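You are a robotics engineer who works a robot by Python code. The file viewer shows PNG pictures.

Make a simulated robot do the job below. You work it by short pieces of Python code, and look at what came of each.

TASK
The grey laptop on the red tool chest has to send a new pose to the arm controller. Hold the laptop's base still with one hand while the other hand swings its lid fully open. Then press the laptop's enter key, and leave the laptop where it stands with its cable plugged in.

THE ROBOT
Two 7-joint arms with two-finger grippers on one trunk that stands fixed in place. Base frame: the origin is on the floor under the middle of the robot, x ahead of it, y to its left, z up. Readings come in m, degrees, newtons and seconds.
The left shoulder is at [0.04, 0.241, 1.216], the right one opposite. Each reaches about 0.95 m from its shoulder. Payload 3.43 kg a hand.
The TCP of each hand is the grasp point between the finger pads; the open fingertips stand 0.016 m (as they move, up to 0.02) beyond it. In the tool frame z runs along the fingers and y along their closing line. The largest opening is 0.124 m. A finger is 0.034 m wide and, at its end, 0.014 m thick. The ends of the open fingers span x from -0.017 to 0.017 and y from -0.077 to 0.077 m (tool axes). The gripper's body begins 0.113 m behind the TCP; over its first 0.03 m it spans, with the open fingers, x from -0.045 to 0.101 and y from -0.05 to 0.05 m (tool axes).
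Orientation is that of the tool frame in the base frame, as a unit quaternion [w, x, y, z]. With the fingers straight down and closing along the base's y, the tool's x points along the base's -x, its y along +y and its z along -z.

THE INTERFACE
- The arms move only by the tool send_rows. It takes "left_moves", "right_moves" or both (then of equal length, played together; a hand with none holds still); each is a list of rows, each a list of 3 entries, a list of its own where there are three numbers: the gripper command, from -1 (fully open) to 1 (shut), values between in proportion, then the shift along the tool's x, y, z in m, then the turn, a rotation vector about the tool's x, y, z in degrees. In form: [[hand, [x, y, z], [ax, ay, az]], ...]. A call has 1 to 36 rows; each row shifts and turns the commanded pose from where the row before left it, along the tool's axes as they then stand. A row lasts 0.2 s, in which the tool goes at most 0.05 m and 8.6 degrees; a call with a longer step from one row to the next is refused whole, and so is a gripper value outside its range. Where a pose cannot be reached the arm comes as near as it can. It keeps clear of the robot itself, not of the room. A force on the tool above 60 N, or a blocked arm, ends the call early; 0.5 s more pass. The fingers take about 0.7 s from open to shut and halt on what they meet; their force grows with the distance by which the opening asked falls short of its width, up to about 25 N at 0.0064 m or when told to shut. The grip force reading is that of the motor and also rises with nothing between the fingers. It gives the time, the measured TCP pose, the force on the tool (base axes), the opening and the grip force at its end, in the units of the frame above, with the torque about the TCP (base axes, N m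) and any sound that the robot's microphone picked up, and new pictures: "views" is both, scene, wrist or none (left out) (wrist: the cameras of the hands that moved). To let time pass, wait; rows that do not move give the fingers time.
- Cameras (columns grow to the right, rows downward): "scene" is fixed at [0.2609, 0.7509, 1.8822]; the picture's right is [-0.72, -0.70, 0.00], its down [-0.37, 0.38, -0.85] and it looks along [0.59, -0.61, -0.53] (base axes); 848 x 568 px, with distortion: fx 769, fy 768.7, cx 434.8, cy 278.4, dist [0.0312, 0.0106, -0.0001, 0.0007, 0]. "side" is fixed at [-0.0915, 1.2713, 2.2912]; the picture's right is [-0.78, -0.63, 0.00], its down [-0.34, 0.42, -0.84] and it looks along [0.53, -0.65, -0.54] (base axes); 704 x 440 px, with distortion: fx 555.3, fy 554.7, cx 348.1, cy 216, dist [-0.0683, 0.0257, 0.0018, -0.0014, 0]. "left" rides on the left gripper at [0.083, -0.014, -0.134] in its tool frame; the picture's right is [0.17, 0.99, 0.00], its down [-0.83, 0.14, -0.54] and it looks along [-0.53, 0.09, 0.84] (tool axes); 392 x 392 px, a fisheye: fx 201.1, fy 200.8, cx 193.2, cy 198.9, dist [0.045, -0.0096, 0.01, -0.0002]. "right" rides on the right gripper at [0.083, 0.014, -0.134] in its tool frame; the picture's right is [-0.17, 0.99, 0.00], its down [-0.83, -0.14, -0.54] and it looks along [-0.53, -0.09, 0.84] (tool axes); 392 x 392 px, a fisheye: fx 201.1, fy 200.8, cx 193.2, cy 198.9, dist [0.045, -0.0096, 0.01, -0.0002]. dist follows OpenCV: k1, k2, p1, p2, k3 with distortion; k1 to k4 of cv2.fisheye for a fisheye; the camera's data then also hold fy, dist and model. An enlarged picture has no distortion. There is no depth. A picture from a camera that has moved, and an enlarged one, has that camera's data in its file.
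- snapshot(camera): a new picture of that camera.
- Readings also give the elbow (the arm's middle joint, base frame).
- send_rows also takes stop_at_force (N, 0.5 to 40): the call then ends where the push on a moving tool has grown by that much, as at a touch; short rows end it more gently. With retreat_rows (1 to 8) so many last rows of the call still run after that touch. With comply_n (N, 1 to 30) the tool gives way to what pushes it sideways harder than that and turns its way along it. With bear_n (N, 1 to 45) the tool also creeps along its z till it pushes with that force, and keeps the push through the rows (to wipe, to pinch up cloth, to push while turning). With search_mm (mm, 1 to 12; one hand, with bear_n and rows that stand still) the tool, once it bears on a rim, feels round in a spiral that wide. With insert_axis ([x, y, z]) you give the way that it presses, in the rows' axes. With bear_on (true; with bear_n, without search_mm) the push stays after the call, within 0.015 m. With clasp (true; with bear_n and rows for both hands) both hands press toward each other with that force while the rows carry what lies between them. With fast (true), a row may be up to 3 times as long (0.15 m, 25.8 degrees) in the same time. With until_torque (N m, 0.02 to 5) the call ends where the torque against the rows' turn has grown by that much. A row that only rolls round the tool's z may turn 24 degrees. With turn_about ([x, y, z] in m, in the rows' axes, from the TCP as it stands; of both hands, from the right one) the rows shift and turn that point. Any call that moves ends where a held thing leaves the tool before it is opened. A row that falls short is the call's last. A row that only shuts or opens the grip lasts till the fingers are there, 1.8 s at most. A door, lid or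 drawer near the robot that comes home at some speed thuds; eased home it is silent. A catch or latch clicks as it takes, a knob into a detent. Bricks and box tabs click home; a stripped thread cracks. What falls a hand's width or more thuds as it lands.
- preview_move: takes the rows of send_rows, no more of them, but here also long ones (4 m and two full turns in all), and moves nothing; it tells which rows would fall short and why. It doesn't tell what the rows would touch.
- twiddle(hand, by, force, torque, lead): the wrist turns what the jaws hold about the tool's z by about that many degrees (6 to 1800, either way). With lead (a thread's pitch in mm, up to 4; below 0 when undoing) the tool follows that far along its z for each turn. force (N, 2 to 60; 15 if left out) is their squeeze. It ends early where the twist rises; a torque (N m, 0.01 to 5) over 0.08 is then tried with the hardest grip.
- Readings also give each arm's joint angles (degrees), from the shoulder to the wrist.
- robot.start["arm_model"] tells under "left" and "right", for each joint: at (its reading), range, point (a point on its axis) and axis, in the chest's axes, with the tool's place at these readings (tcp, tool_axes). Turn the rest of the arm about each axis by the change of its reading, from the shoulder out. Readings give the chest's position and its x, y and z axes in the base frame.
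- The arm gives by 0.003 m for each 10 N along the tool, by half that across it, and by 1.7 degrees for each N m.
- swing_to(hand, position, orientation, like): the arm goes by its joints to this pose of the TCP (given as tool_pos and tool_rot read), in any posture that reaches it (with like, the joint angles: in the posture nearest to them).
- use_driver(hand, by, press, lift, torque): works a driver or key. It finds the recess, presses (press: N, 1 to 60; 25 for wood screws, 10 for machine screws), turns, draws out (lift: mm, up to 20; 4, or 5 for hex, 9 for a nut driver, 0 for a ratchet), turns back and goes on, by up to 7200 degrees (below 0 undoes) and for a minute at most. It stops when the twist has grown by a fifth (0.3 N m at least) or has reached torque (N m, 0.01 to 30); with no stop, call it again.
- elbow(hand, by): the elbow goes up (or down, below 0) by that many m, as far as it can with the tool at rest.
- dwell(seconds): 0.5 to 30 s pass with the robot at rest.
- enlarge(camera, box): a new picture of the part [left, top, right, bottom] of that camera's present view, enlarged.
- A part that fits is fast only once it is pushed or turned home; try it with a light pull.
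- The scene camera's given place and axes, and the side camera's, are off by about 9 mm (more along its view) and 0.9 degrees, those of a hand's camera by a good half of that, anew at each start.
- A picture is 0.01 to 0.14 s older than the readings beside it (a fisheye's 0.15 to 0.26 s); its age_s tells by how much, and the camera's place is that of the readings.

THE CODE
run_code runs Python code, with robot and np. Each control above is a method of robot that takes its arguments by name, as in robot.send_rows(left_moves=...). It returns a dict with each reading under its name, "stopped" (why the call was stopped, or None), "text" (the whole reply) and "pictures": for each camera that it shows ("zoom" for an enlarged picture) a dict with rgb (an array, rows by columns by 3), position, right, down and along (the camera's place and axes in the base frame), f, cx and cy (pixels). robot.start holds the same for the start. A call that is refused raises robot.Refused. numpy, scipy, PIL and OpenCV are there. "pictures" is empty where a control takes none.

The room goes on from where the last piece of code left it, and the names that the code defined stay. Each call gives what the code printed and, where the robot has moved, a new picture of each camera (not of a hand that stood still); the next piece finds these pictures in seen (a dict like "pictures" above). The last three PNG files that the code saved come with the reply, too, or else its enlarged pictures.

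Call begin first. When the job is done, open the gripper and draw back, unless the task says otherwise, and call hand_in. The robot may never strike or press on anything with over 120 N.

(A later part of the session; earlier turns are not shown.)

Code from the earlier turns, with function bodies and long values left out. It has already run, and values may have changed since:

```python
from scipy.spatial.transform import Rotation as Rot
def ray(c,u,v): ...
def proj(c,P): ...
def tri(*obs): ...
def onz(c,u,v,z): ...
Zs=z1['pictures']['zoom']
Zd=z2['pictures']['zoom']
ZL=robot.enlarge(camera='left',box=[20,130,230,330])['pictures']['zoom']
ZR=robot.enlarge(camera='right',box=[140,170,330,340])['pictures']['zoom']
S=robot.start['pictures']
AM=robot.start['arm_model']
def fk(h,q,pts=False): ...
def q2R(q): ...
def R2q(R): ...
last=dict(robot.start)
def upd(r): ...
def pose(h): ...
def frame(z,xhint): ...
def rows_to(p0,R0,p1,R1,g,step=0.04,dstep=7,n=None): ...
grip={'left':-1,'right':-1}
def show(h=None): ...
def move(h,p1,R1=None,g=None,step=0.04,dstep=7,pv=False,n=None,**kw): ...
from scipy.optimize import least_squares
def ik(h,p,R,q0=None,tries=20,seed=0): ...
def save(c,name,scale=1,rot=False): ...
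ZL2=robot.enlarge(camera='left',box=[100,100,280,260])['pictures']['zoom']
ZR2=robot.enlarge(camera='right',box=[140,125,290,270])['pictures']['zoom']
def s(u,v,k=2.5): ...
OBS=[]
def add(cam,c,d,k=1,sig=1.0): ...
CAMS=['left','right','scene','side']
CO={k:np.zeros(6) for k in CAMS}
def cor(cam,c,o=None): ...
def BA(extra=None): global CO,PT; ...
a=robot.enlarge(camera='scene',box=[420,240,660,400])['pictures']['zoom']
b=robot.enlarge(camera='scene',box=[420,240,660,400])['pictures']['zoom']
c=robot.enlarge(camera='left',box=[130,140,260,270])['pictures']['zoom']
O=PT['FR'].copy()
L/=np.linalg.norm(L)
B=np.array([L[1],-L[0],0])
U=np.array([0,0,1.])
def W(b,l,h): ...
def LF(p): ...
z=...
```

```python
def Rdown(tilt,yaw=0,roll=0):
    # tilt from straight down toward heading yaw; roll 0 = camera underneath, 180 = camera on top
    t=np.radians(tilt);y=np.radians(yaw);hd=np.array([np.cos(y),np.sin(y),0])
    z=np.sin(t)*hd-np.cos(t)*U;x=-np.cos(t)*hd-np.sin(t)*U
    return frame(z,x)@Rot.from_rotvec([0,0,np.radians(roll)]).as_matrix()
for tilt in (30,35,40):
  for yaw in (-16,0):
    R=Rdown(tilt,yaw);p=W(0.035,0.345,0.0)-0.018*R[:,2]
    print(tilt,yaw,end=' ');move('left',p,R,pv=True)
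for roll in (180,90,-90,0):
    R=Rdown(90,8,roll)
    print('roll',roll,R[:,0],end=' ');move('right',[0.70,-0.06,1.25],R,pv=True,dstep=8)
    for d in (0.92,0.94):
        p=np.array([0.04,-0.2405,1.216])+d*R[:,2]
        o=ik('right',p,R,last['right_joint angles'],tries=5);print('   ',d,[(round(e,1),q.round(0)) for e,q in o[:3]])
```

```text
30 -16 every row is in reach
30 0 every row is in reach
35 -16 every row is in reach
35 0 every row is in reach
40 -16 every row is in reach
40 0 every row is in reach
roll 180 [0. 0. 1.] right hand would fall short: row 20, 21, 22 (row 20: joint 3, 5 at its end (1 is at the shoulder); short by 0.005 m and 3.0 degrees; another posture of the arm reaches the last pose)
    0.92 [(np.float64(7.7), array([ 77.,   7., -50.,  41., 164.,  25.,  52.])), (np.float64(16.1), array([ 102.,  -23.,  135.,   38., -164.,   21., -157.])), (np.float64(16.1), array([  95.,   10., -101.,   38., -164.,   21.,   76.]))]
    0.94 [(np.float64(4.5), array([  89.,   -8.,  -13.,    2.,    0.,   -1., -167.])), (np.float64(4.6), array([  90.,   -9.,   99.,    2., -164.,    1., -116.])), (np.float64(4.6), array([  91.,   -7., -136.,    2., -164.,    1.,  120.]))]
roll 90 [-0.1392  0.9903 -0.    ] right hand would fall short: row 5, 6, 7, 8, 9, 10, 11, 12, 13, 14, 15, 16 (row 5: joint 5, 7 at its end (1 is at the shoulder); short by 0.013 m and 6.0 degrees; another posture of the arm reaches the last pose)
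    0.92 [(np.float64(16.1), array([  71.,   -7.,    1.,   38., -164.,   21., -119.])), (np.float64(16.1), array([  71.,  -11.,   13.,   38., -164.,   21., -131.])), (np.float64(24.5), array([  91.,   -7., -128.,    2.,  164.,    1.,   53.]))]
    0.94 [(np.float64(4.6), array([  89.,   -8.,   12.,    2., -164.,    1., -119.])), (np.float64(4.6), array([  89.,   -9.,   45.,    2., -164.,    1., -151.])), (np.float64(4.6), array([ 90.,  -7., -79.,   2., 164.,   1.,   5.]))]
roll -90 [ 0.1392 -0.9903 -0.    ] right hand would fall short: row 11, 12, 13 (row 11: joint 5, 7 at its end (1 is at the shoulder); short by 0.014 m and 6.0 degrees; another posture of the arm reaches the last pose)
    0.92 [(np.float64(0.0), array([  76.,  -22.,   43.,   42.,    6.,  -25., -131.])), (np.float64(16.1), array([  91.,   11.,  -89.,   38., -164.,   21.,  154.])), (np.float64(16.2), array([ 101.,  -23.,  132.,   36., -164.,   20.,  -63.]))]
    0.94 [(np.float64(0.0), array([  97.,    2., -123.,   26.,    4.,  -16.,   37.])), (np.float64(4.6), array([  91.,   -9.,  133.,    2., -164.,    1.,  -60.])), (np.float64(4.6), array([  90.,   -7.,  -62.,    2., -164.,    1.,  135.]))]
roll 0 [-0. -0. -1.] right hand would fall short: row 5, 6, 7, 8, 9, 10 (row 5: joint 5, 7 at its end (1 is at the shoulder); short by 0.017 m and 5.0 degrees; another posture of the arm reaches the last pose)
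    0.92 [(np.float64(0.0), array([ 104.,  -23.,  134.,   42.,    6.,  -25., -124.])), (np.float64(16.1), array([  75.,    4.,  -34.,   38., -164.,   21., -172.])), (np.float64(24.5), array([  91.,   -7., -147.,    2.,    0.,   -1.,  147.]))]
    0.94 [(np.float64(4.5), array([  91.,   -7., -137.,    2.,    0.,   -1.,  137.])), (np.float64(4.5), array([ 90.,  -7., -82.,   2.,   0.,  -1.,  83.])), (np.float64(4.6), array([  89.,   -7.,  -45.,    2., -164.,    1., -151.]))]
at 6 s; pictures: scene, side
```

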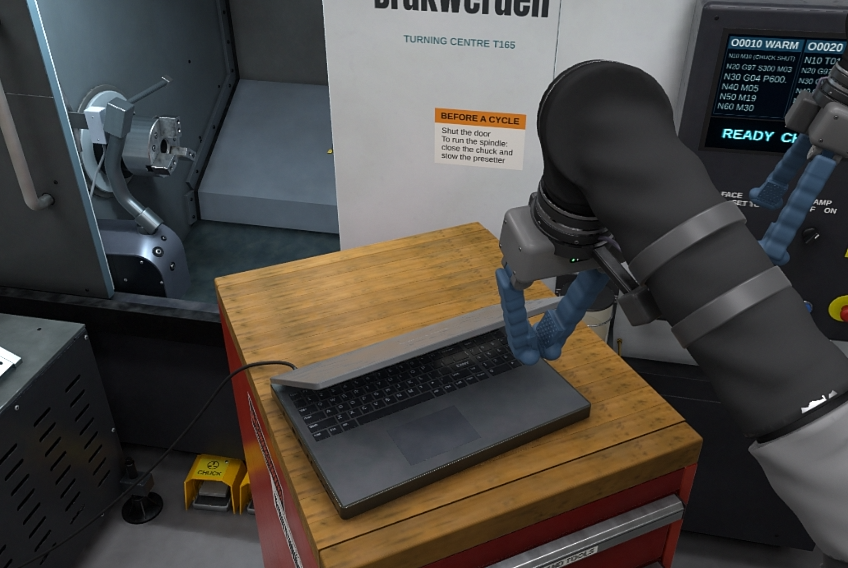

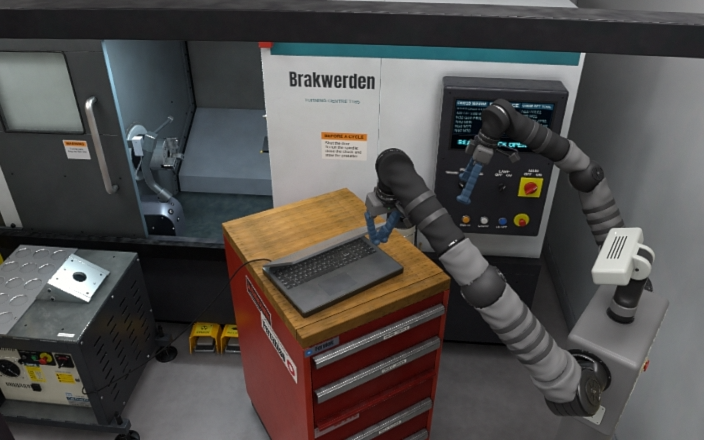

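```python
print('green btn',tri((cor('scene',S['scene']),683,295),(cor('side',S['side']),466,219),(cor('right',S['right']),78,225)))
print('estop',tri((cor('side',S['side']),531,187),(cor('right',S['right']),14,209)))
def ikn(h,p,R,q0,w=0.02,wq=None):
    lim=np.array(AM[h]['range']);q0=np.clip(q0,lim[:,0]+.5,lim[:,1]-.5)
    def res(q):
        pp,RR=fk(h,q);return np.r_[(pp-p)*1000,np.degrees(Rot.from_matrix(R.T@RR).as_rotvec())*3,w*(q-q0)]
    r=least_squares(res,q0,bounds=(lim[:,0],lim[:,1]));return np.linalg.norm(r.fun[:6]),r.x
SR=np.array([0.04,-0.2405,1.216])
R=Rdown(90,10,180)
sol=[]
for q0 in ([97,2,-123,26,4,-16,-53],[97,2,-123,26,4,-16,127],[90,10,-90,26,4,-16,-90],[90,10,-90,26,4,-16,90]):
    q=np.array(q0,float);print('seed',q0)
    for d in (0.94,0.9,0.85,0.8,0.75,0.7,0.65):
        p=SR+d*R[:,2];e,q=ikn('right',p,R,q);P=fk('right',q,True)[2]
        print('  ',d,round(e,1),q.round(0),P[3])
```

```text
green btn (array([ 0.8567, -0.7196,  0.8872]), array([0.0418, 0.0384, 0.0121]))
estop (array([ 0.5787, -0.8135,  1.12  ]), array([0.0013, 0.0013]))
seed [97, 2, -123, 26, 4, -16, -53]
   0.94 0.0 [  97.    0. -123.   26.    4.  -16.  -53.] [ 0.4055 -0.216   1.2419]
   0.9 0.0 [ 103.   11. -121.   52.    8.  -32.  -51.] [ 0.3986 -0.2864  1.2803]
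   0.85 0.0 [ 106.   20. -120.   71.   11.  -43.  -50.] [ 0.3837 -0.3375  1.3015]
   0.8 0.0 [ 109.   26. -120.   86.   14.  -53.  -49.] [ 0.367  -0.3765  1.3133]
   0.75 0.0 [ 111.   32. -120.   98.   16.  -61.  -48.] [ 0.3494 -0.4089  1.3199]
   0.7 0.0 [ 113.   37. -119.  109.   19.  -68.  -48.] [ 0.3315 -0.4368  1.3227]
   0.65 0.0 [ 114.   41. -119.  120.   21.  -76.  -47.] [ 0.3137 -0.461   1.3227]
seed [97, 2, -123, 26, 4, -16, 127]
   0.94 0.1 [ 100.   -3. -147.   26.    4.  -16.  -28.] [ 0.4029 -0.2017  1.2561]
   0.9 0.0 [ 110.    4. -145.   52.    8.  -32.  -26.] [ 0.3921 -0.2495  1.3198]
   0.85 0.0 [ 117.   10. -144.   71.   11.  -43.  -25.] [ 0.3749 -0.2871  1.3594]
   0.8 0.0 [ 122.   15. -144.   86.   14.  -53.  -24.] [ 0.3567 -0.3177  1.3853]
   0.75 0.0 [ 126.   19. -144.   98.   16.  -61.  -23.] [ 0.3382 -0.3448  1.4035]
   0.7 0.0 [ 130.   23. -144.  109.   19.  -68.  -22.] [ 0.3197 -0.3694  1.4162]
   0.65 0.0 [ 133.   27. -144.  120.   21.  -76.  -22.] [ 0.3016 -0.3921  1.4247]
seed [90, 10, -90, 26, 4, -16, -90]
   0.94 0.0 [ 90.   2. -88.  26.   4. -16. -88.] [ 0.4068 -0.2236  1.2145]
   0.9 0.0 [ 88.  15. -86.  52.   8. -32. -86.] [ 0.4016 -0.3036  1.2077]
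   0.85 0.0 [ 87.  24. -85.  71.  11. -43. -84.] [ 0.3874 -0.3584  1.2005]
   0.8 0.0 [ 86.  30. -83.  86.  14. -53. -82.] [ 0.3708 -0.3984  1.1944]
   0.75 0.0 [ 84.  36. -82.  98.  16. -61. -80.] [ 0.3532 -0.4304  1.1892]
   0.7 0.0 [ 83.  41. -81. 109.  19. -68. -78.] [ 0.3351 -0.457   1.185 ]
   0.65 0.0 [ 82.  45. -80. 120.  21. -75. -76.] [ 0.3168 -0.4794  1.1816]
seed [90, 10, -90, 26, 4, -16, 90]
   0.94 0.1 [ 100.   -3. -147.   26.    4.  -16.  -28.] [ 0.4029 -0.2017  1.2561]
   0.9 0.0 [ 110.    4. -145.   52.    8.  -32.  -26.] [ 0.3921 -0.2496  1.3198]
   0.85 0.0 [ 117.   10. -144.   71.   11.  -43.  -25.] [ 0.3749 -0.2872  1.3594]
   0.8 0.0 [ 122.   15. -144.   86.   14.  -53.  -24.] [ 0.3567 -0.3178  1.3852]
   0.75 0.0 [ 126.   19. -144.   98.   16.  -61.  -23.] [ 0.3382 -0.3448  1.4034]
   0.7 0.0 [ 130.   23. -144.  109.   19.  -68.  -23.] [ 0.3197 -0.3694  1.4161]
   0.65 0.0 [ 133.   27. -144.  120.   21.  -76.  -22.] [ 0.3016 -0.3922  1.4246]
at 6 s; pictures: none, as the robot has not moved
```

```python
R=Rdown(90,10,180)
for p in (np.array([0.60,-0.16,1.30]),np.array([0.58,-0.2,1.42])):
    e,qt=ikn('right',p,R,np.array([114,41,-119,120,21,-76,-47.]));print(e,qt.round(0))
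    q0=np.array(last['right_joint angles'])
    for t in np.linspace(0,1,11):
        pp,RR,P=fk('right',q0+(qt-q0)*t,True);print(round(t,1),pp,RR[:,2],P[5],P[3])
```

```text
0.005749658031781207 [ 128.   52. -117.  134.   36.  -77.  -55.]
0.0 [ 0.5509 -0.0992  1.4486] [ 0.2432  0.1319 -0.961 ] [ 0.4913 -0.1314  1.684 ] [ 0.2563 -0.2917  1.5085]
0.1 [ 0.5802 -0.0745  1.4206] [ 0.3111  0.2581 -0.9146] [ 0.5039 -0.1377  1.6447] [ 0.2625 -0.3165  1.4983]
0.2 [ 0.5968 -0.0369  1.4007] [ 0.3505  0.4385 -0.8276] [ 0.5109 -0.1443  1.6034] [ 0.2672 -0.3409  1.4867]
0.3 [0.6018 0.0024 1.3926] [ 0.3667  0.6269 -0.6874] [ 0.5119 -0.1511  1.561 ] [ 0.2703 -0.3649  1.4738]
0.4 [0.6009 0.0324 1.3964] [ 0.3837  0.7777 -0.498 ] [ 0.5068 -0.1581  1.5184] [ 0.2718 -0.3883  1.4597]
0.5 [0.6012 0.0447 1.4067] [ 0.4301  0.8568 -0.2844] [ 0.4958 -0.1652  1.4763] [ 0.2716 -0.411   1.4446]
0.6 [0.6067 0.0355 1.4142] [ 0.522   0.8484 -0.0875] [ 0.4788 -0.1724  1.4356] [ 0.2697 -0.4329  1.4286]
0.7 [0.6162 0.0054 1.4095] [0.6533 0.7553 0.051 ] [ 0.4561 -0.1796  1.3969] [ 0.2659 -0.4539  1.412 ]
0.8 [ 0.6235 -0.0413  1.3871] [0.7968 0.5949 0.1059] [ 0.4283 -0.187   1.3611] [ 0.2603 -0.4739  1.3948]
0.9 [ 0.6202 -0.0986  1.3481] [0.9166 0.392  0.0792] [ 0.3956 -0.1946  1.3286] [ 0.2528 -0.4928  1.3773]
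1.0 [ 0.6  -0.16  1.3 ] [0.9848 0.1736 0.0001] [ 0.3587 -0.2026  1.2999] [ 0.2436 -0.5105  1.3596]
0.017547609045997906 [ 143.   58. -112.  128.   56.  -66.  -76.]
0.0 [ 0.5509 -0.0992  1.4486] [ 0.2432  0.1319 -0.961 ] [ 0.4913 -0.1314  1.684 ] [ 0.2563 -0.2917  1.5085]
0.1 [ 0.5665 -0.0723  1.4393] [ 0.3028  0.3006 -0.9044] [ 0.4923 -0.1459  1.6609] [ 0.2547 -0.3203  1.5033]
0.2 [ 0.5709 -0.0353  1.4416] [ 0.3323  0.5084 -0.7944] [ 0.4894 -0.1598  1.6363] [ 0.2517 -0.3484  1.4963]
0.3 [ 0.5663 -0.0001  1.4584] [ 0.3402  0.7062 -0.6209] [ 0.4828 -0.1731  1.6105] [ 0.2474 -0.3758  1.4875]
0.4 [0.5589 0.0222 1.4872] [ 0.3525  0.8483 -0.3952] [ 0.4724 -0.1856  1.584 ] [ 0.2417 -0.4024  1.477 ]
0.5 [0.556  0.0244 1.5197] [ 0.3981  0.9047 -0.1518] [ 0.4584 -0.1973  1.5568] [ 0.2347 -0.4279  1.4649]
0.6 [0.5617 0.0045 1.5443] [0.4932 0.8678 0.0606] [ 0.4408 -0.2081  1.5294] [ 0.2265 -0.4523  1.4513]
0.7 [ 0.5745 -0.0342  1.5497] [0.6314 0.7505 0.1952] [ 0.4198 -0.218   1.5018] [ 0.217  -0.4754  1.4363]
0.8 [ 0.5879 -0.0854  1.5293] [0.7845 0.5782 0.2241] [ 0.3957 -0.227   1.4743] [ 0.2063 -0.497   1.4199]
0.9 [ 0.5924 -0.1425  1.4835] [0.9135 0.3786 0.1488] [ 0.3685 -0.2352  1.447 ] [ 0.1945 -0.517   1.4023]
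1.0 [ 0.58 -0.2   1.42] [0.9848 0.1736 0.0001] [ 0.3387 -0.2425  1.4199] [ 0.1816 -0.5352  1.3837]
at 6 s; pictures: none, as the robot has not moved
```

```python
r=upd(robot.send_rows(right_moves=[[1,[0,0,0],[0,0,0]]]));grip['right']=1
R=Rdown(90,10,180);p=np.array([0.60,-0.16,1.30])
e,qt=ikn('right',p,R,np.array([114,41,-119,120,21,-76,-47.]))
r=upd(robot.swing_to(hand='right',position=p.tolist(),orientation=R2q(R),like=qt.tolist()));print(r['stopped']);show()
```

```text
None
left p [0.5997 0.2786 1.4506] z [ 0.2428 -0.136  -0.9605] x [-0.8623  0.4234 -0.2779] F [0.3, 1.0, -0.2] T [-0.01, 0.0, 0.0] w 0.0 gf 24.0 q [141.8, 18.1, -125.7, 31.1, -98.2, 139.1, 112.2] elb [0.2751, 0.3319, 1.4858]
right p [ 0.5992 -0.1608  1.3006] z [0.9851 0.1719 0.0045] x [-0.004  -0.0032  1.    ] F [-0.2, 0.4, 0.4] T [0.02, -0.03, 0.0] w 0.0001 gf 21.5 q [128.5, 51.5, -117.1, 134.1, 35.7, -77.4, -54.3] elb [0.2423, -0.5098, 1.3587]
at 12 s; pictures: scene, right, side
```

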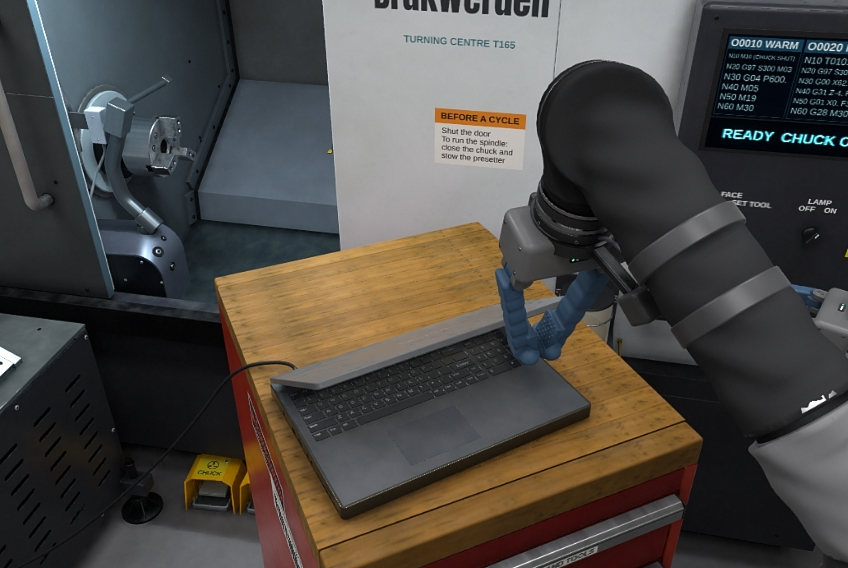

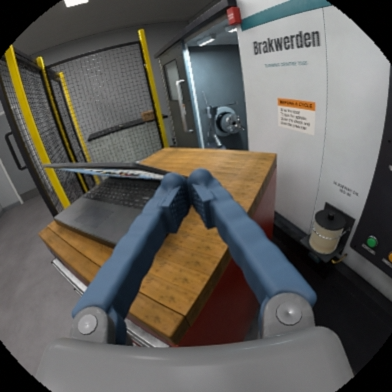

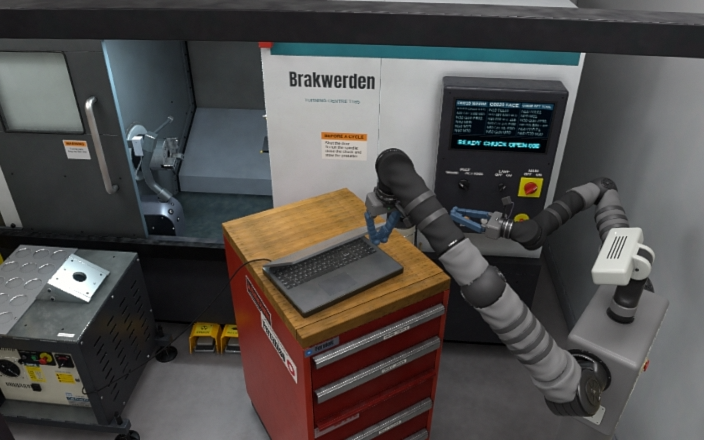

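```python
RH=Rdown(35,-8);pH=W(0.035,0.345,0.0)-0.018*RH[:,2]
move('left',pH-0.12*RH[:,2]+0.03*U,RH)
move('left',pH+0.03*U,RH,step=0.025)
move('right',[0.66,-0.12,1.20],Rdown(90,10,180))
a=robot.enlarge(camera='right',box=[20,80,240,260])['pictures']['zoom'];save(a,'a.png',2.5)
b=robot.enlarge(camera='left',box=[100,80,290,270])['pictures']['zoom'];save(b,'b.png',2)
```

```text
left p [0.7546 0.3143 1.2574] z [ 0.566  -0.0793 -0.8206] x [-0.8118  0.1193 -0.5716] F [0.1, 0.3, 0.0] T [-0.02, 0.0, 0.02] w 0.0 gf 23.6 q [121.4, 36.7, -107.5, 61.7, -102.3, 82.9, 172.0] elb [0.3123, 0.4351, 1.3693]
left p [0.8222 0.3041 1.1597] z [ 0.5659 -0.0832 -0.8202] x [-0.8126  0.1118 -0.572 ] F [0.3, 0.6, 0.4] T [0.01, -0.03, -0.01] w 0.0 gf 23.4 q [107.5, 29.3, -102.3, 47.6, -103.1, 74.4, 170.0] elb [0.3614, 0.3961, 1.308]
right p [ 0.6612 -0.121   1.1972] z [ 0.9854  0.1705 -0.0015] x [0.0013 0.0015 1.    ] F [-0.4, 1.2, -0.5] T [-0.01, -0.02, 0.04] w 0.0001 gf 21.3 q [110.9, 41.2, -117.9, 123.3, 21.3, -81.4, -45.5] elb [0.3212, -0.4617, 1.3048]
at 17 s; pictures: scene, right, left, side, a.png, b.png
```

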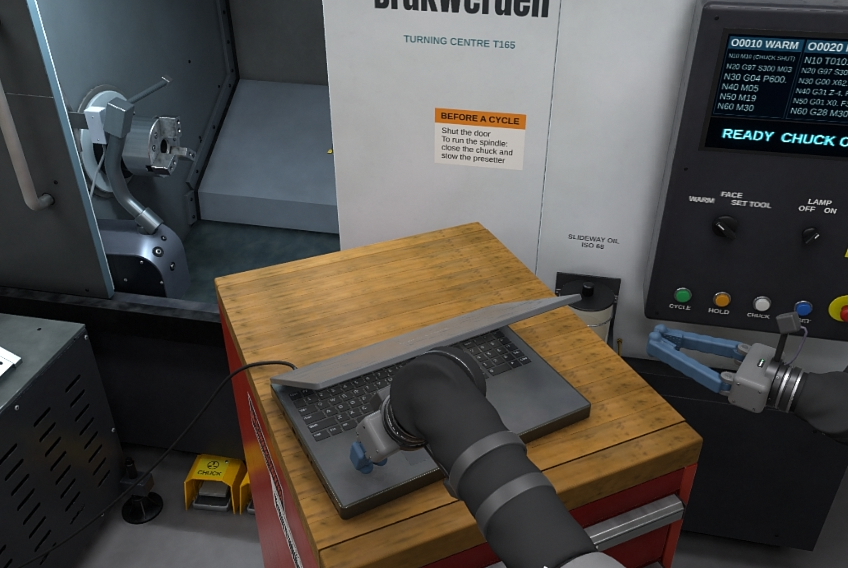

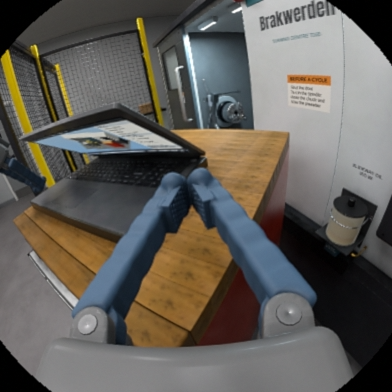

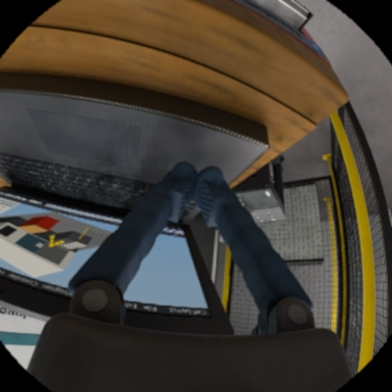

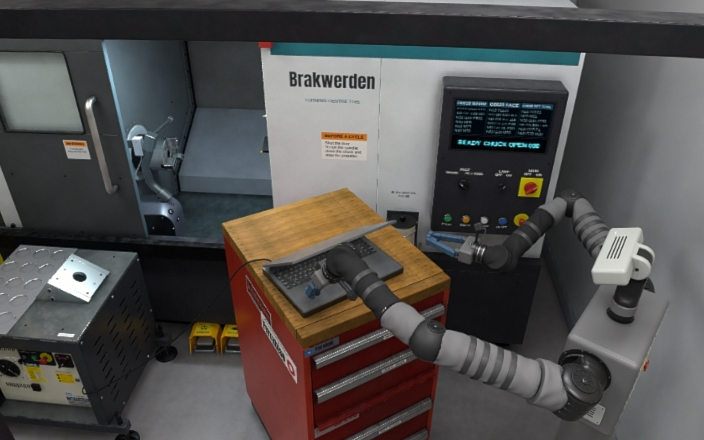

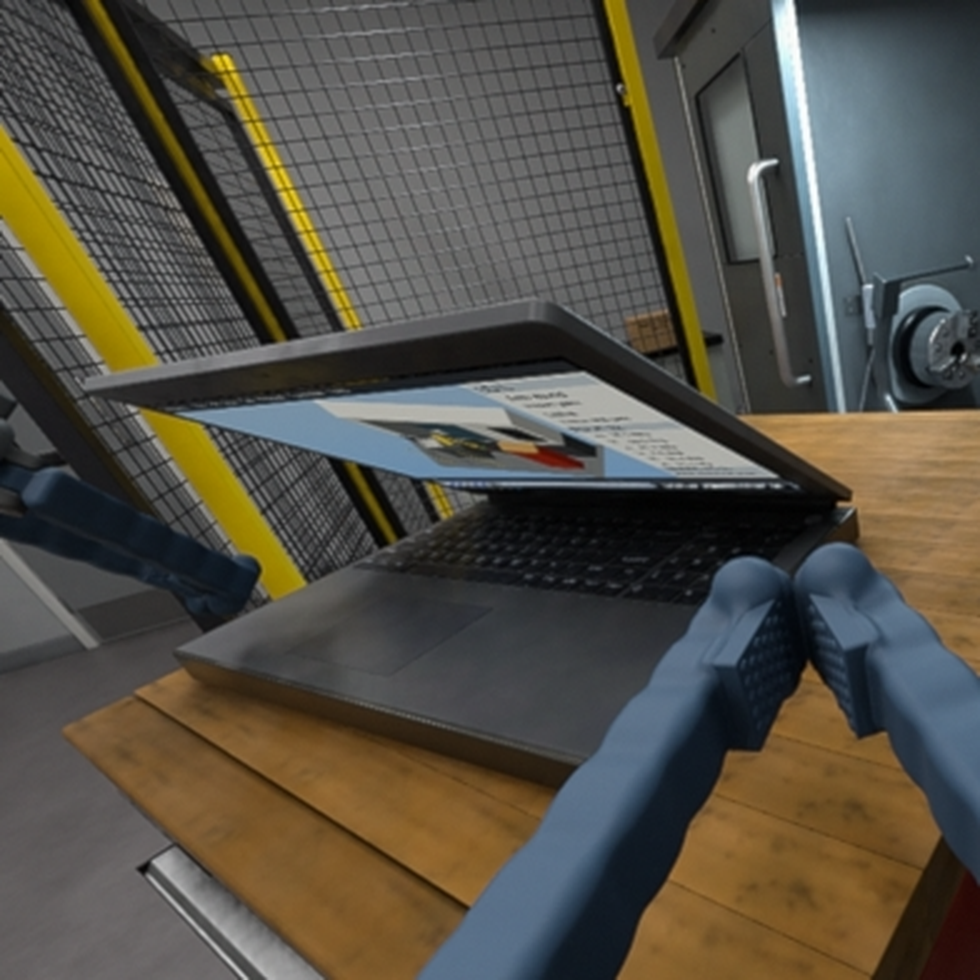

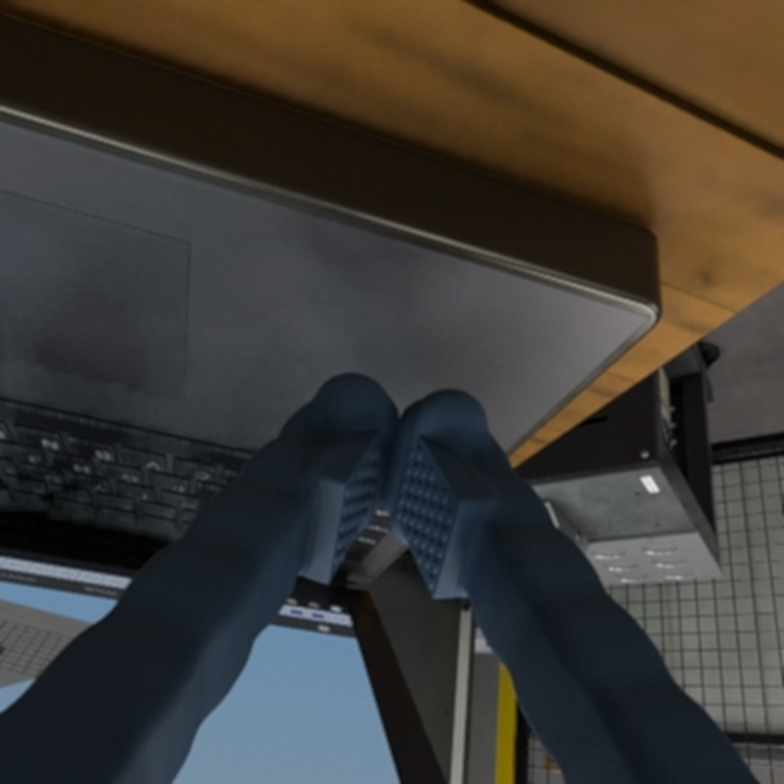

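```python
ZR3=a;ZL3=b
add('left',ZL3,dict(FL=(662,308),tFL=(190,241)),2,1.5)
add('right',ZR3,dict(FL=(172,655),lidR=(547,311),lidL=(88,385),cFL=(63,729),tBR=(492,607),tFR=(388,675)),2.5,1.2)
BA()
O=PT['FR'].copy();L=PT['FL']-PT['FR'];L[2]=0;L/=np.linalg.norm(L);B=np.array([L[1],-L[0],0])
for n in PT: print(n,LF(PT[n]))
def onplane(c,u,v,p0,n):
    o,d=ray(c,u,v);return o+d*((p0-o)@n)/(d@n)
cc=cor('right',ZR3)
for nm,uv in dict(lid_back_outer=(851,491),lid_back_inner=(851,501),base_back_top=(857,509),base_back_bot=(858,535),lid_top_outer=(548,300),lid_top_inner=(545,322)).items():
    print(nm,LF(onplane(cc,*s(*uv),O,L)))
for d in (0.93,0.94,0.944,0.947):
    tgt=W(0.29,0.008,0.07);zz=(tgt-SR)/np.linalg.norm(tgt-SR)
    print(d,LF(SR+d*zz),end=' ');move('right',SR+d*zz,frame(zz,U),pv=True)
```

```text
left [ 0.0003  0.005  -0.001 ] [-0.4301 -0.0556 -0.1696]
right [-0.0001 -0.0021 -0.001 ] [0.4708 0.6361 0.0099]
scene [-0.0041 -0.0014  0.001 ] [-0.5304 -0.2932 -0.1879]
side [0.0013 0.     0.0014] [-0.0037  0.2111  0.1307]
FL [0.8119 0.3653 1.1164]
FR [ 0.7008 -0.0153  1.1169]
cBL [1.429  0.1691 1.0912]
cBR [ 1.2199 -0.3499  1.0902]
cFL [0.7664 0.4263 1.0901]
cFR [ 0.5608 -0.0964  1.0908]
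ent [0.8954 0.0525 1.1201]
hL [1.0666 0.2928 1.1253]
kFL [0.9265 0.3175 1.1178]
kFR [ 0.8247 -0.0314  1.1171]
lidL [0.8602 0.3489 1.2772]
lidR [ 0.749  -0.0297  1.2767]
tBL [0.8738 0.2342 1.1172]
tBR [0.8416 0.1294 1.1174]
tFL [0.802  0.254  1.1165]
tFR [0.7705 0.1501 1.117 ]
rms 1.7197100218704133 15.475187896011752
FL [-0.      0.3965 -0.0005]
FR [0. 0. 0.]
cBL [ 0.6474  0.381  -0.0257]
cBR [ 0.592  -0.1757 -0.0267]
cFL [-0.0607  0.4423 -0.0268]
cFR [-0.1117 -0.1171 -0.0261]
ent [0.1678 0.1196 0.0032]
hL [0.2648 0.3983 0.0084]
kFL [0.1234 0.3827 0.0009]
kFR [0.1234 0.0193 0.0002]
lidL [0.051  0.3943 0.1603]
lidR [ 0.0502 -0.0003  0.1598]
tBL [0.0962 0.288  0.0003]
tBR [0.0946 0.1783 0.0005]
tFL [ 0.0217  0.2869 -0.0004]
tFR [0.0205 0.1783 0.0001]
lid_back_outer [ 0.2681 -0.      0.0135]
lid_back_inner [ 0.266 -0.     0.007]
base_back_top [ 0.2743 -0.     -0.0024]
base_back_bot [ 0.2702  0.     -0.021 ]
lid_top_outer [ 0.0529 -0.      0.1625]
lid_top_inner [ 0.0484 -0.      0.1566]
0.93 [ 0.2683 -0.0023  0.0707] every row is in reach
0.94 [0.2773 0.002  0.0704] every row is in reach
0.944 [0.2809 0.0037 0.0703] every row is in reach
0.947 [0.2837 0.005  0.0702] every row is in reach
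at 17 s; pictures: scene, side
```

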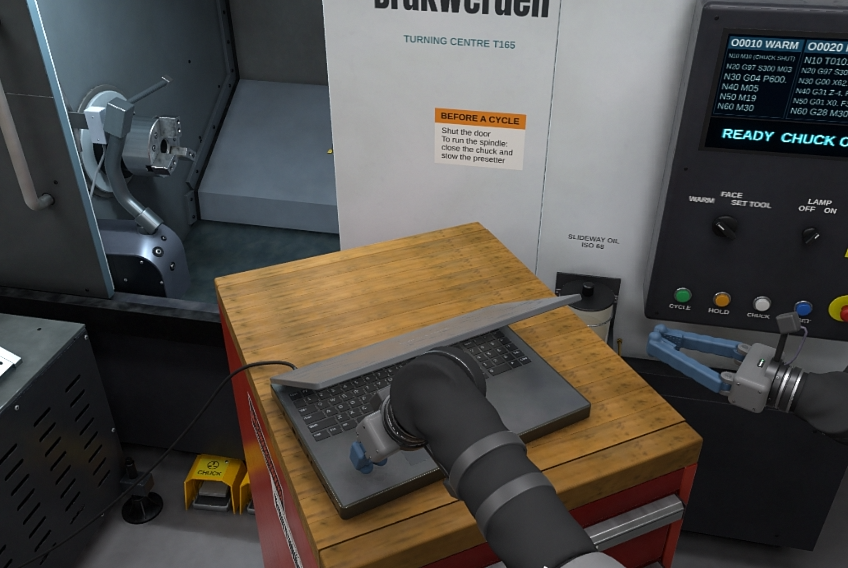

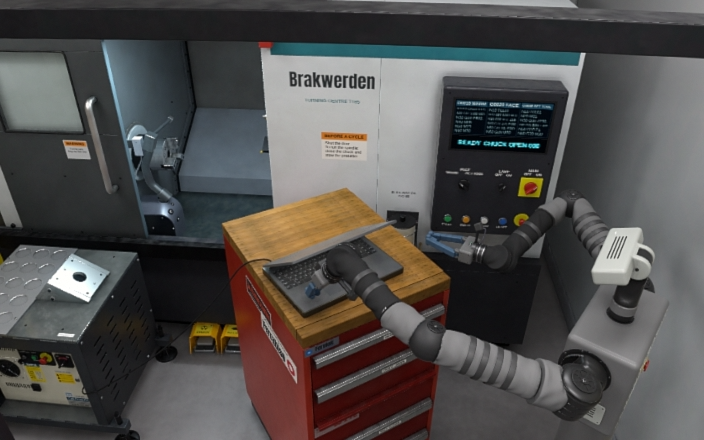

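```python
ref_scene=robot.enlarge(camera='scene',box=[440,290,640,450])['pictures']['zoom']
ref_side=robot.enlarge(camera='side',box=[230,190,440,340])['pictures']['zoom']
RH=Rdown(35,-12)
p0,_=pose('left')
move('left',p0,RH)
p0,_=pose('left')
r=move('left',p0-0.04*U,RH,step=0.003,stop_at_force=4)
print(LF(pose('left')[0]));print(r['text'])
```

```text
left p [0.823  0.3021 1.1586] z [ 0.561  -0.1206 -0.819 ] x [-0.801   0.1706 -0.5738] F [-0.7, 0.4, -0.6] T [0.02, 0.0, 0.0] w 0.0 gf 23.7 q [106.7, 29.4, -101.1, 46.0, -101.0, 74.5, 163.7] elb [0.362, 0.394, 1.3044]
STOPPED stopped in row 10 (left hand): the force on the tool changed by as much as was asked; the commanded pose now lies on the row's line, as far along as the tool got
left p [0.8228 0.3034 1.1369] z [ 0.5627 -0.1201 -0.8179] x [-0.8003  0.1686 -0.5754] F [0.0, 0.7, -0.3] T [0.05, 0.04, -0.01] w 0.0 gf 23.7 q [104.9, 30.4, -100.8, 47.9, -101.5, 72.2, 165.6] elb [0.3595, 0.3987, 1.2942]
[0.0278 0.3402 0.02  ]
time: 20.2
left_tool_pos: [0.8228, 0.3034, 1.1369]
left_tool_rot: [0.3, 0.099, 0.948, -0.032]
left_ft_force: [0.0, 0.7, -0.3]
left_torque: [0.05, 0.04, -0.01]
left_width: 0.0
left_gripper_force: 23.7
left_joint angles: [104.9, 30.4, -100.8, 47.9, -101.5, 72.2, 165.6]
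left_elbow: [0.3595, 0.3987, 1.2942]
right_tool_pos: [0.6611, -0.1209, 1.1974]
right_tool_rot: [-0.061, 0.706, 0.062, 0.703]
right_ft_force: [-1.1, -0.1, -0.3]
right_torque: [-0.01, 0.02, 0.02]
right_width: 0.0001
right_gripper_force: 22.1
right_joint angles: [111.0, 41.2, -118.0, 123.3, 21.4, -81.2, -45.6]
right_elbow: [0.3205, -0.4625, 1.3063]
left joints allow a turn about the tool's z of: [330.0, 0.0]
chest position: [-0.0004, 0.0008, 1.2161]
chest axes: [[1.0, 0.0, 0.0], [0.0, 1.0, 0.0], [0.0, 0.0, 1.0]]
stopped in row 10 (left hand): the force on the tool changed by as much as was asked; the commanded pose now lies on the row's line, as far along as the tool got
at 20 s; pictures: scene, right, left, side, 044_zoom.png, 045_zoom.png
```

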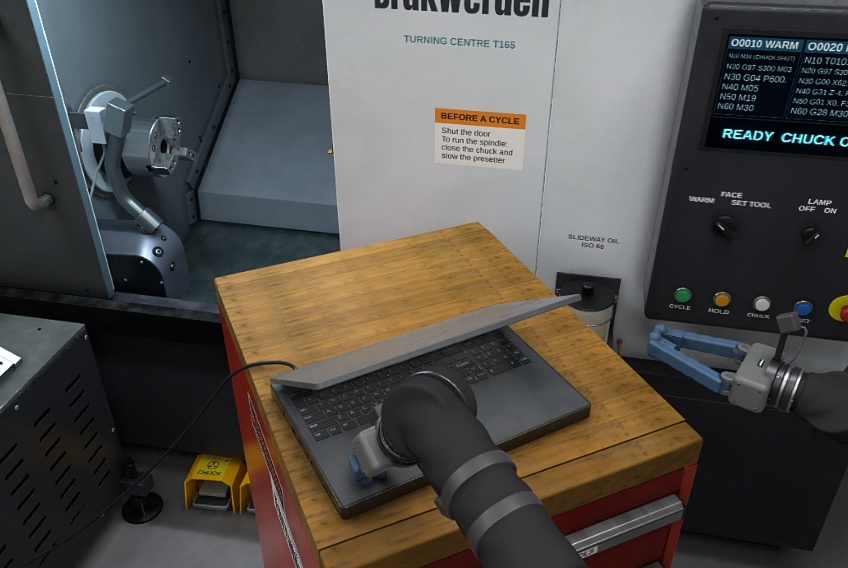

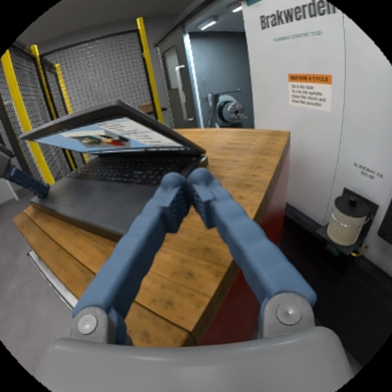

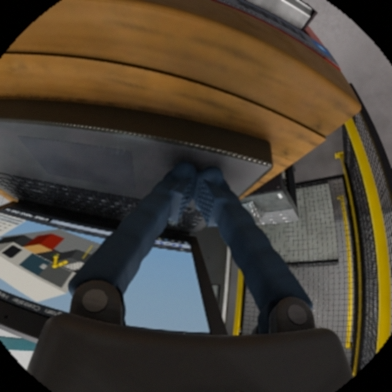

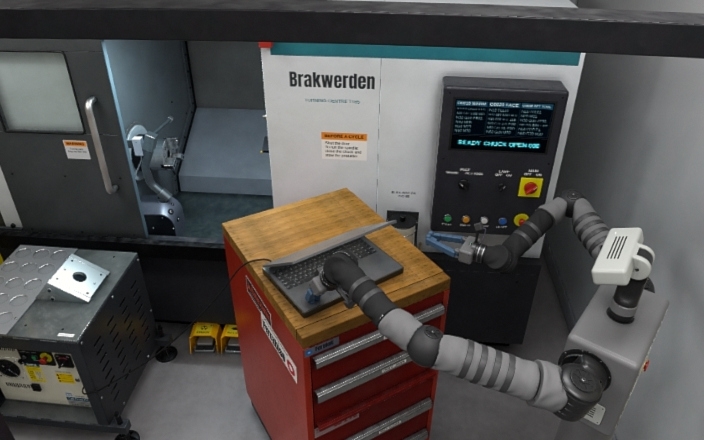

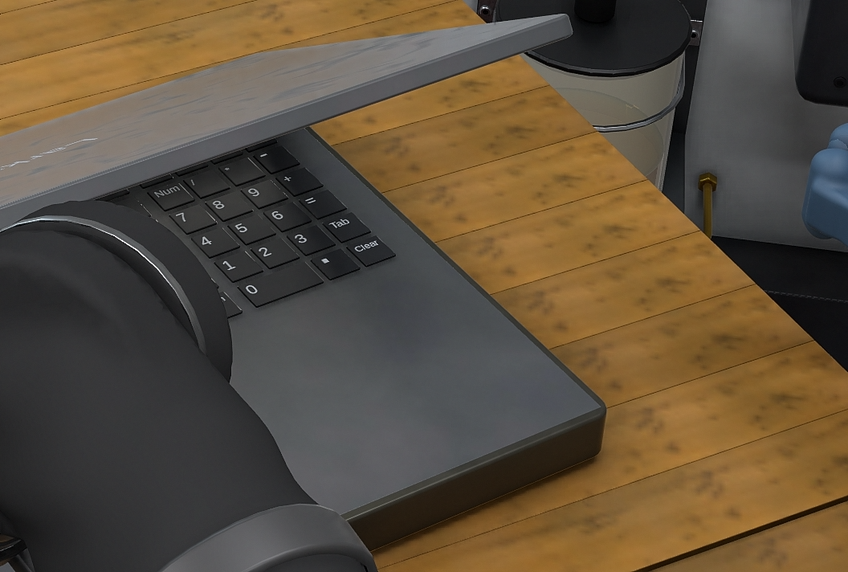

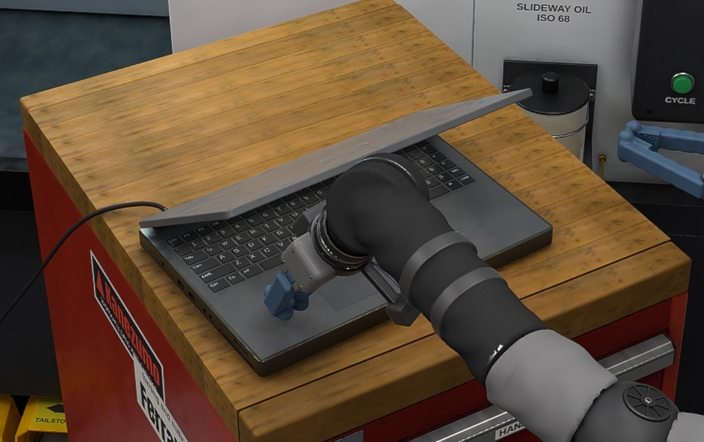

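```python
p0,_=pose('left')
move('left',p0+0.03*U,RH)
RH=Rdown(33,-22)
pH=W(0.030,0.125,0.05)
move('left',pH,RH,pv=True)
move('left',pH,RH,step=0.03)
print(LF(pose('left')[0]))
```

```text
left p [0.8221 0.3039 1.1656] z [ 0.5627 -0.1201 -0.8179] x [-0.8003  0.1686 -0.5754] F [-0.4, -0.2, 0.4] T [0.01, 0.01, -0.02] w 0.0 gf 23.2 q [107.2, 29.2, -100.8, 45.4, -101.1, 75.4, 163.0] elb [0.3611, 0.3921, 1.3092]
every row is in reach
left p [0.7677 0.0956 1.1663] z [ 0.5035 -0.1956 -0.8416] x [-0.7796  0.317  -0.5401] F [0.0, -0.3, -0.1] T [-0.05, 0.0, 0.0] w 0.0 gf 23.9 q [97.8, 19.7, -76.3, 61.8, -130.4, 92.2, 172.8] elb [0.3886, 0.3376, 1.2664]
[0.0331 0.1252 0.0494]
at 23 s; pictures: scene, left, side
```

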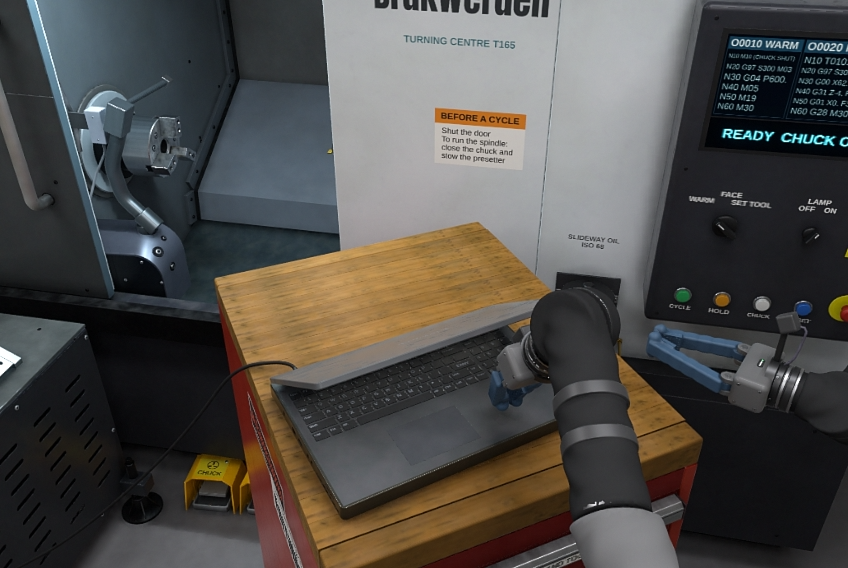

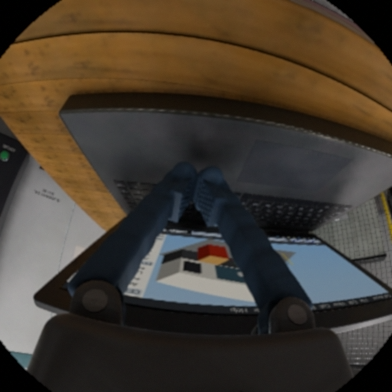

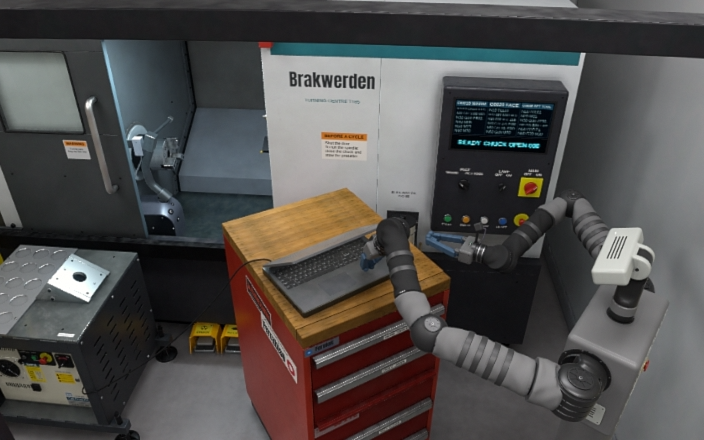

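```python
RH=Rdown(30,-38)
pH=W(0.032,0.118,0.045)
move('left',pH,RH)
p0,_=pose('left')
r=move('left',p0-0.035*U,RH,step=0.003,stop_at_force=4)
print(LF(pose('left')[0]))
```

```text
left p [0.7644 0.0888 1.163 ] z [ 0.3935 -0.311  -0.8651] x [-0.6826  0.5314 -0.5016] F [-0.9, -0.2, 1.0] T [0.07, -0.03, 0.01] w 0.0 gf 23.8 q [97.9, 18.0, -75.1, 53.7, -121.0, 93.6, 149.9] elb [0.3939, 0.3272, 1.2717]
STOPPED stopped in row 12 (left hand): the force on the tool changed by as much as was asked; the commanded pose now lies on the row's line, as far along as the tool got
left p [0.7624 0.0891 1.1361] z [ 0.3894 -0.3059 -0.8688] x [-0.6845  0.535  -0.4952] F [-0.2, 0.3, 1.1] T [0.0, -0.01, -0.02] w 0.0 gf 19.3 q [95.4, 19.2, -75.2, 56.7, -121.8, 91.6, 152.1] elb [0.3944, 0.3322, 1.2589]
[0.0299 0.1175 0.0192]
at 27 s; pictures: scene, left, side
```

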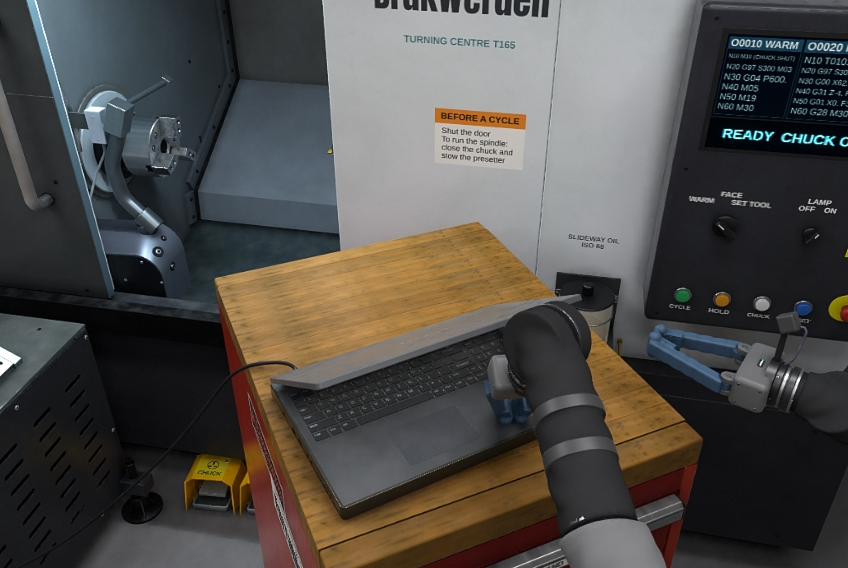

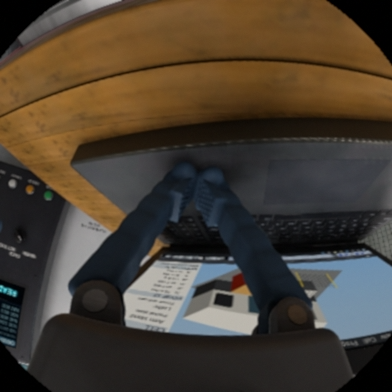

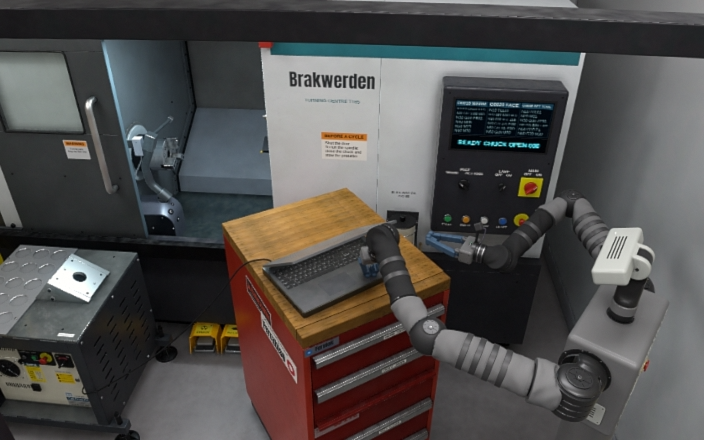

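```python
p0,R0=pose('left')
ax=(R0.T@(-U)).tolist()
try:
    r=upd(robot.send_rows(left_moves=[[1,[0,0,0],[0,0,0]]]*8,bear_n=18,bear_on=True,insert_axis=ax))
    print(r['text'])
except robot.Refused as e: print('refused',e)
print(LF(pose('left')[0]))
```

```text
time: 28.7
left_tool_pos: [0.7623, 0.0891, 1.1358]
left_tool_rot: [0.247, 0.315, 0.913, -0.083]
left_ft_force: [0.0, 1.6, 18.7]
left_mean force: [0.08, 1.63, 15.14]
left_still pressing with: 18
left_torque: [0.06, 0.08, 0.05]
left_width: 0.0
left_gripper_force: 19.4
left_joint angles: [95.1, 19.4, -75.1, 57.2, -122.0, 91.1, 152.5]
left_elbow: [0.3943, 0.335, 1.2561]
right_tool_pos: [0.6601, -0.1203, 1.1964]
right_tool_rot: [-0.06, 0.705, 0.061, 0.704]
right_ft_force: [-0.6, 0.3, 0.4]
right_mean force: [-0.17, -0.03, -0.11]
right_torque: [-0.01, -0.02, 0.02]
right_width: 0.0001
right_gripper_force: 21.8
right_joint angles: [111.0, 41.2, -117.9, 123.3, 21.4, -81.2, -45.6]
right_elbow: [0.3205, -0.4625, 1.3063]
left joints allow a turn about the tool's z of: [330.0, -20.0]
chest position: [-0.0005, 0.0002, 1.2157]
chest axes: [[1.0, 0.0, 0.0008], [0.0, 1.0, 0.0], [-0.0008, 0.0, 1.0]]
[0.0298 0.1175 0.0189]
at 29 s; pictures: scene, right, side
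```

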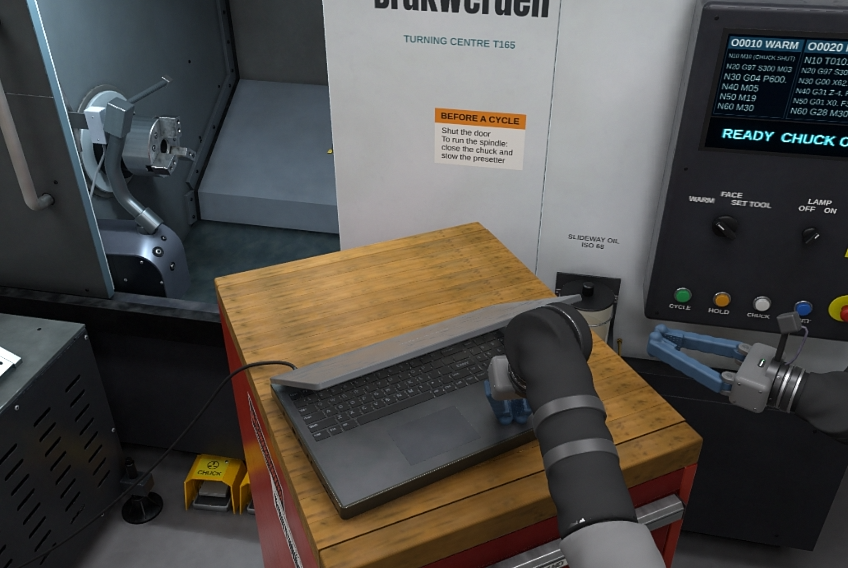

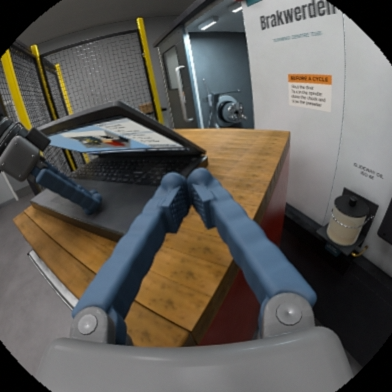

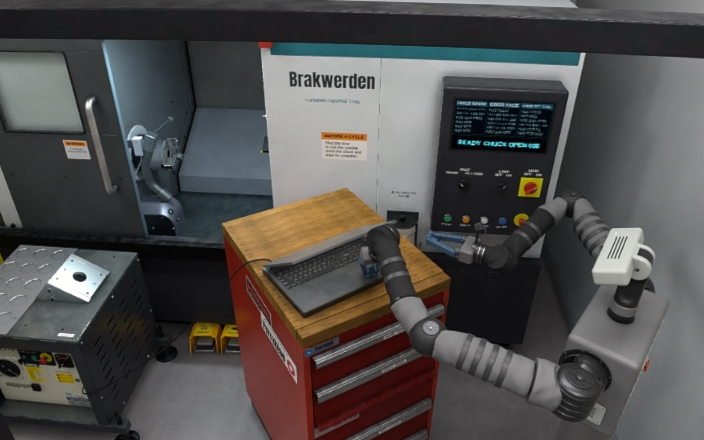

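```python
HB,HH=0.268,0.005
SPH=np.array([0.009,0.008,0.009])
def lidpt(th,r,l,off=0.008):
    t=np.radians(th);return W(HB-r*np.cos(t)-off*np.sin(t),l,HH+r*np.sin(t)-off*np.cos(t))
def lidang(c,off=0.008):
    b,l,h=LF(c);d=np.hypot(HB-b,h-HH)
    return np.degrees(np.arctan2(h-HH,HB-b)+np.arcsin(off/d)),np.sqrt(d*d-off*off),l
def rstate(sph=None):
    p,R=pose('right');c=p+R@(SPH if sph is None else sph);th,r,l=lidang(c);F=np.array(last['right_ft_force']);t=np.radians(th)
    n=np.sin(t)*B+np.cos(t)*U
    print('theta %.1f r %.3f l %.4f Fn %.1f tau %.2f'%(th,r,l,-F@n,-F@n*r),'F',F,'reach %.4f'%np.linalg.norm(p-SR),'| left F',last['left_ft_force'],LF(pose('left')[0]),last.get('left_still pressing with'))
RR=Rdown(100,11,180)
p=lidpt(28,0.25,0.012)-RR@SPH
move('right',p-0.06*RR[:,2],RR)
move('right',p,RR,step=0.015);rstate()
a=robot.enlarge(camera='right',box=[110,90,280,260])['pictures']['zoom'];save(a,'a.png',2)
```

```text
right p [ 0.6799 -0.0203  1.2071] z [0.9661 0.1892 0.1755] x [-0.1722 -0.0337  0.9845] F [-0.7, 0.4, 0.2] T [0.0, -0.02, 0.02] w 0.0001 gf 21.2 q [102.4, 25.9, -112.9, 112.2, 15.7, -92.2, -39.0] elb [0.3775, -0.3754, 1.2769]
right p [ 0.7386 -0.0108  1.225 ] z [0.9661 0.1892 0.1755] x [-0.1722 -0.0337  0.9845] F [-0.6, 0.0, -0.4] T [-0.01, 0.04, -0.02] w 0.0001 gf 21.9 q [104.6, 21.5, -114.1, 99.9, 13.8, -81.2, -40.2] elb [0.3822, -0.35, 1.2891]
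theta 28.8 r 0.250 l 0.0112 Fn 0.6 tau 0.16 F [-0.6  0.  -0.4] reach 0.7354 | left F [0.8, 1.7, 19.6] [0.0298 0.1175 0.0189] 18
at 32 s; pictures: scene, right, side, a.png
```

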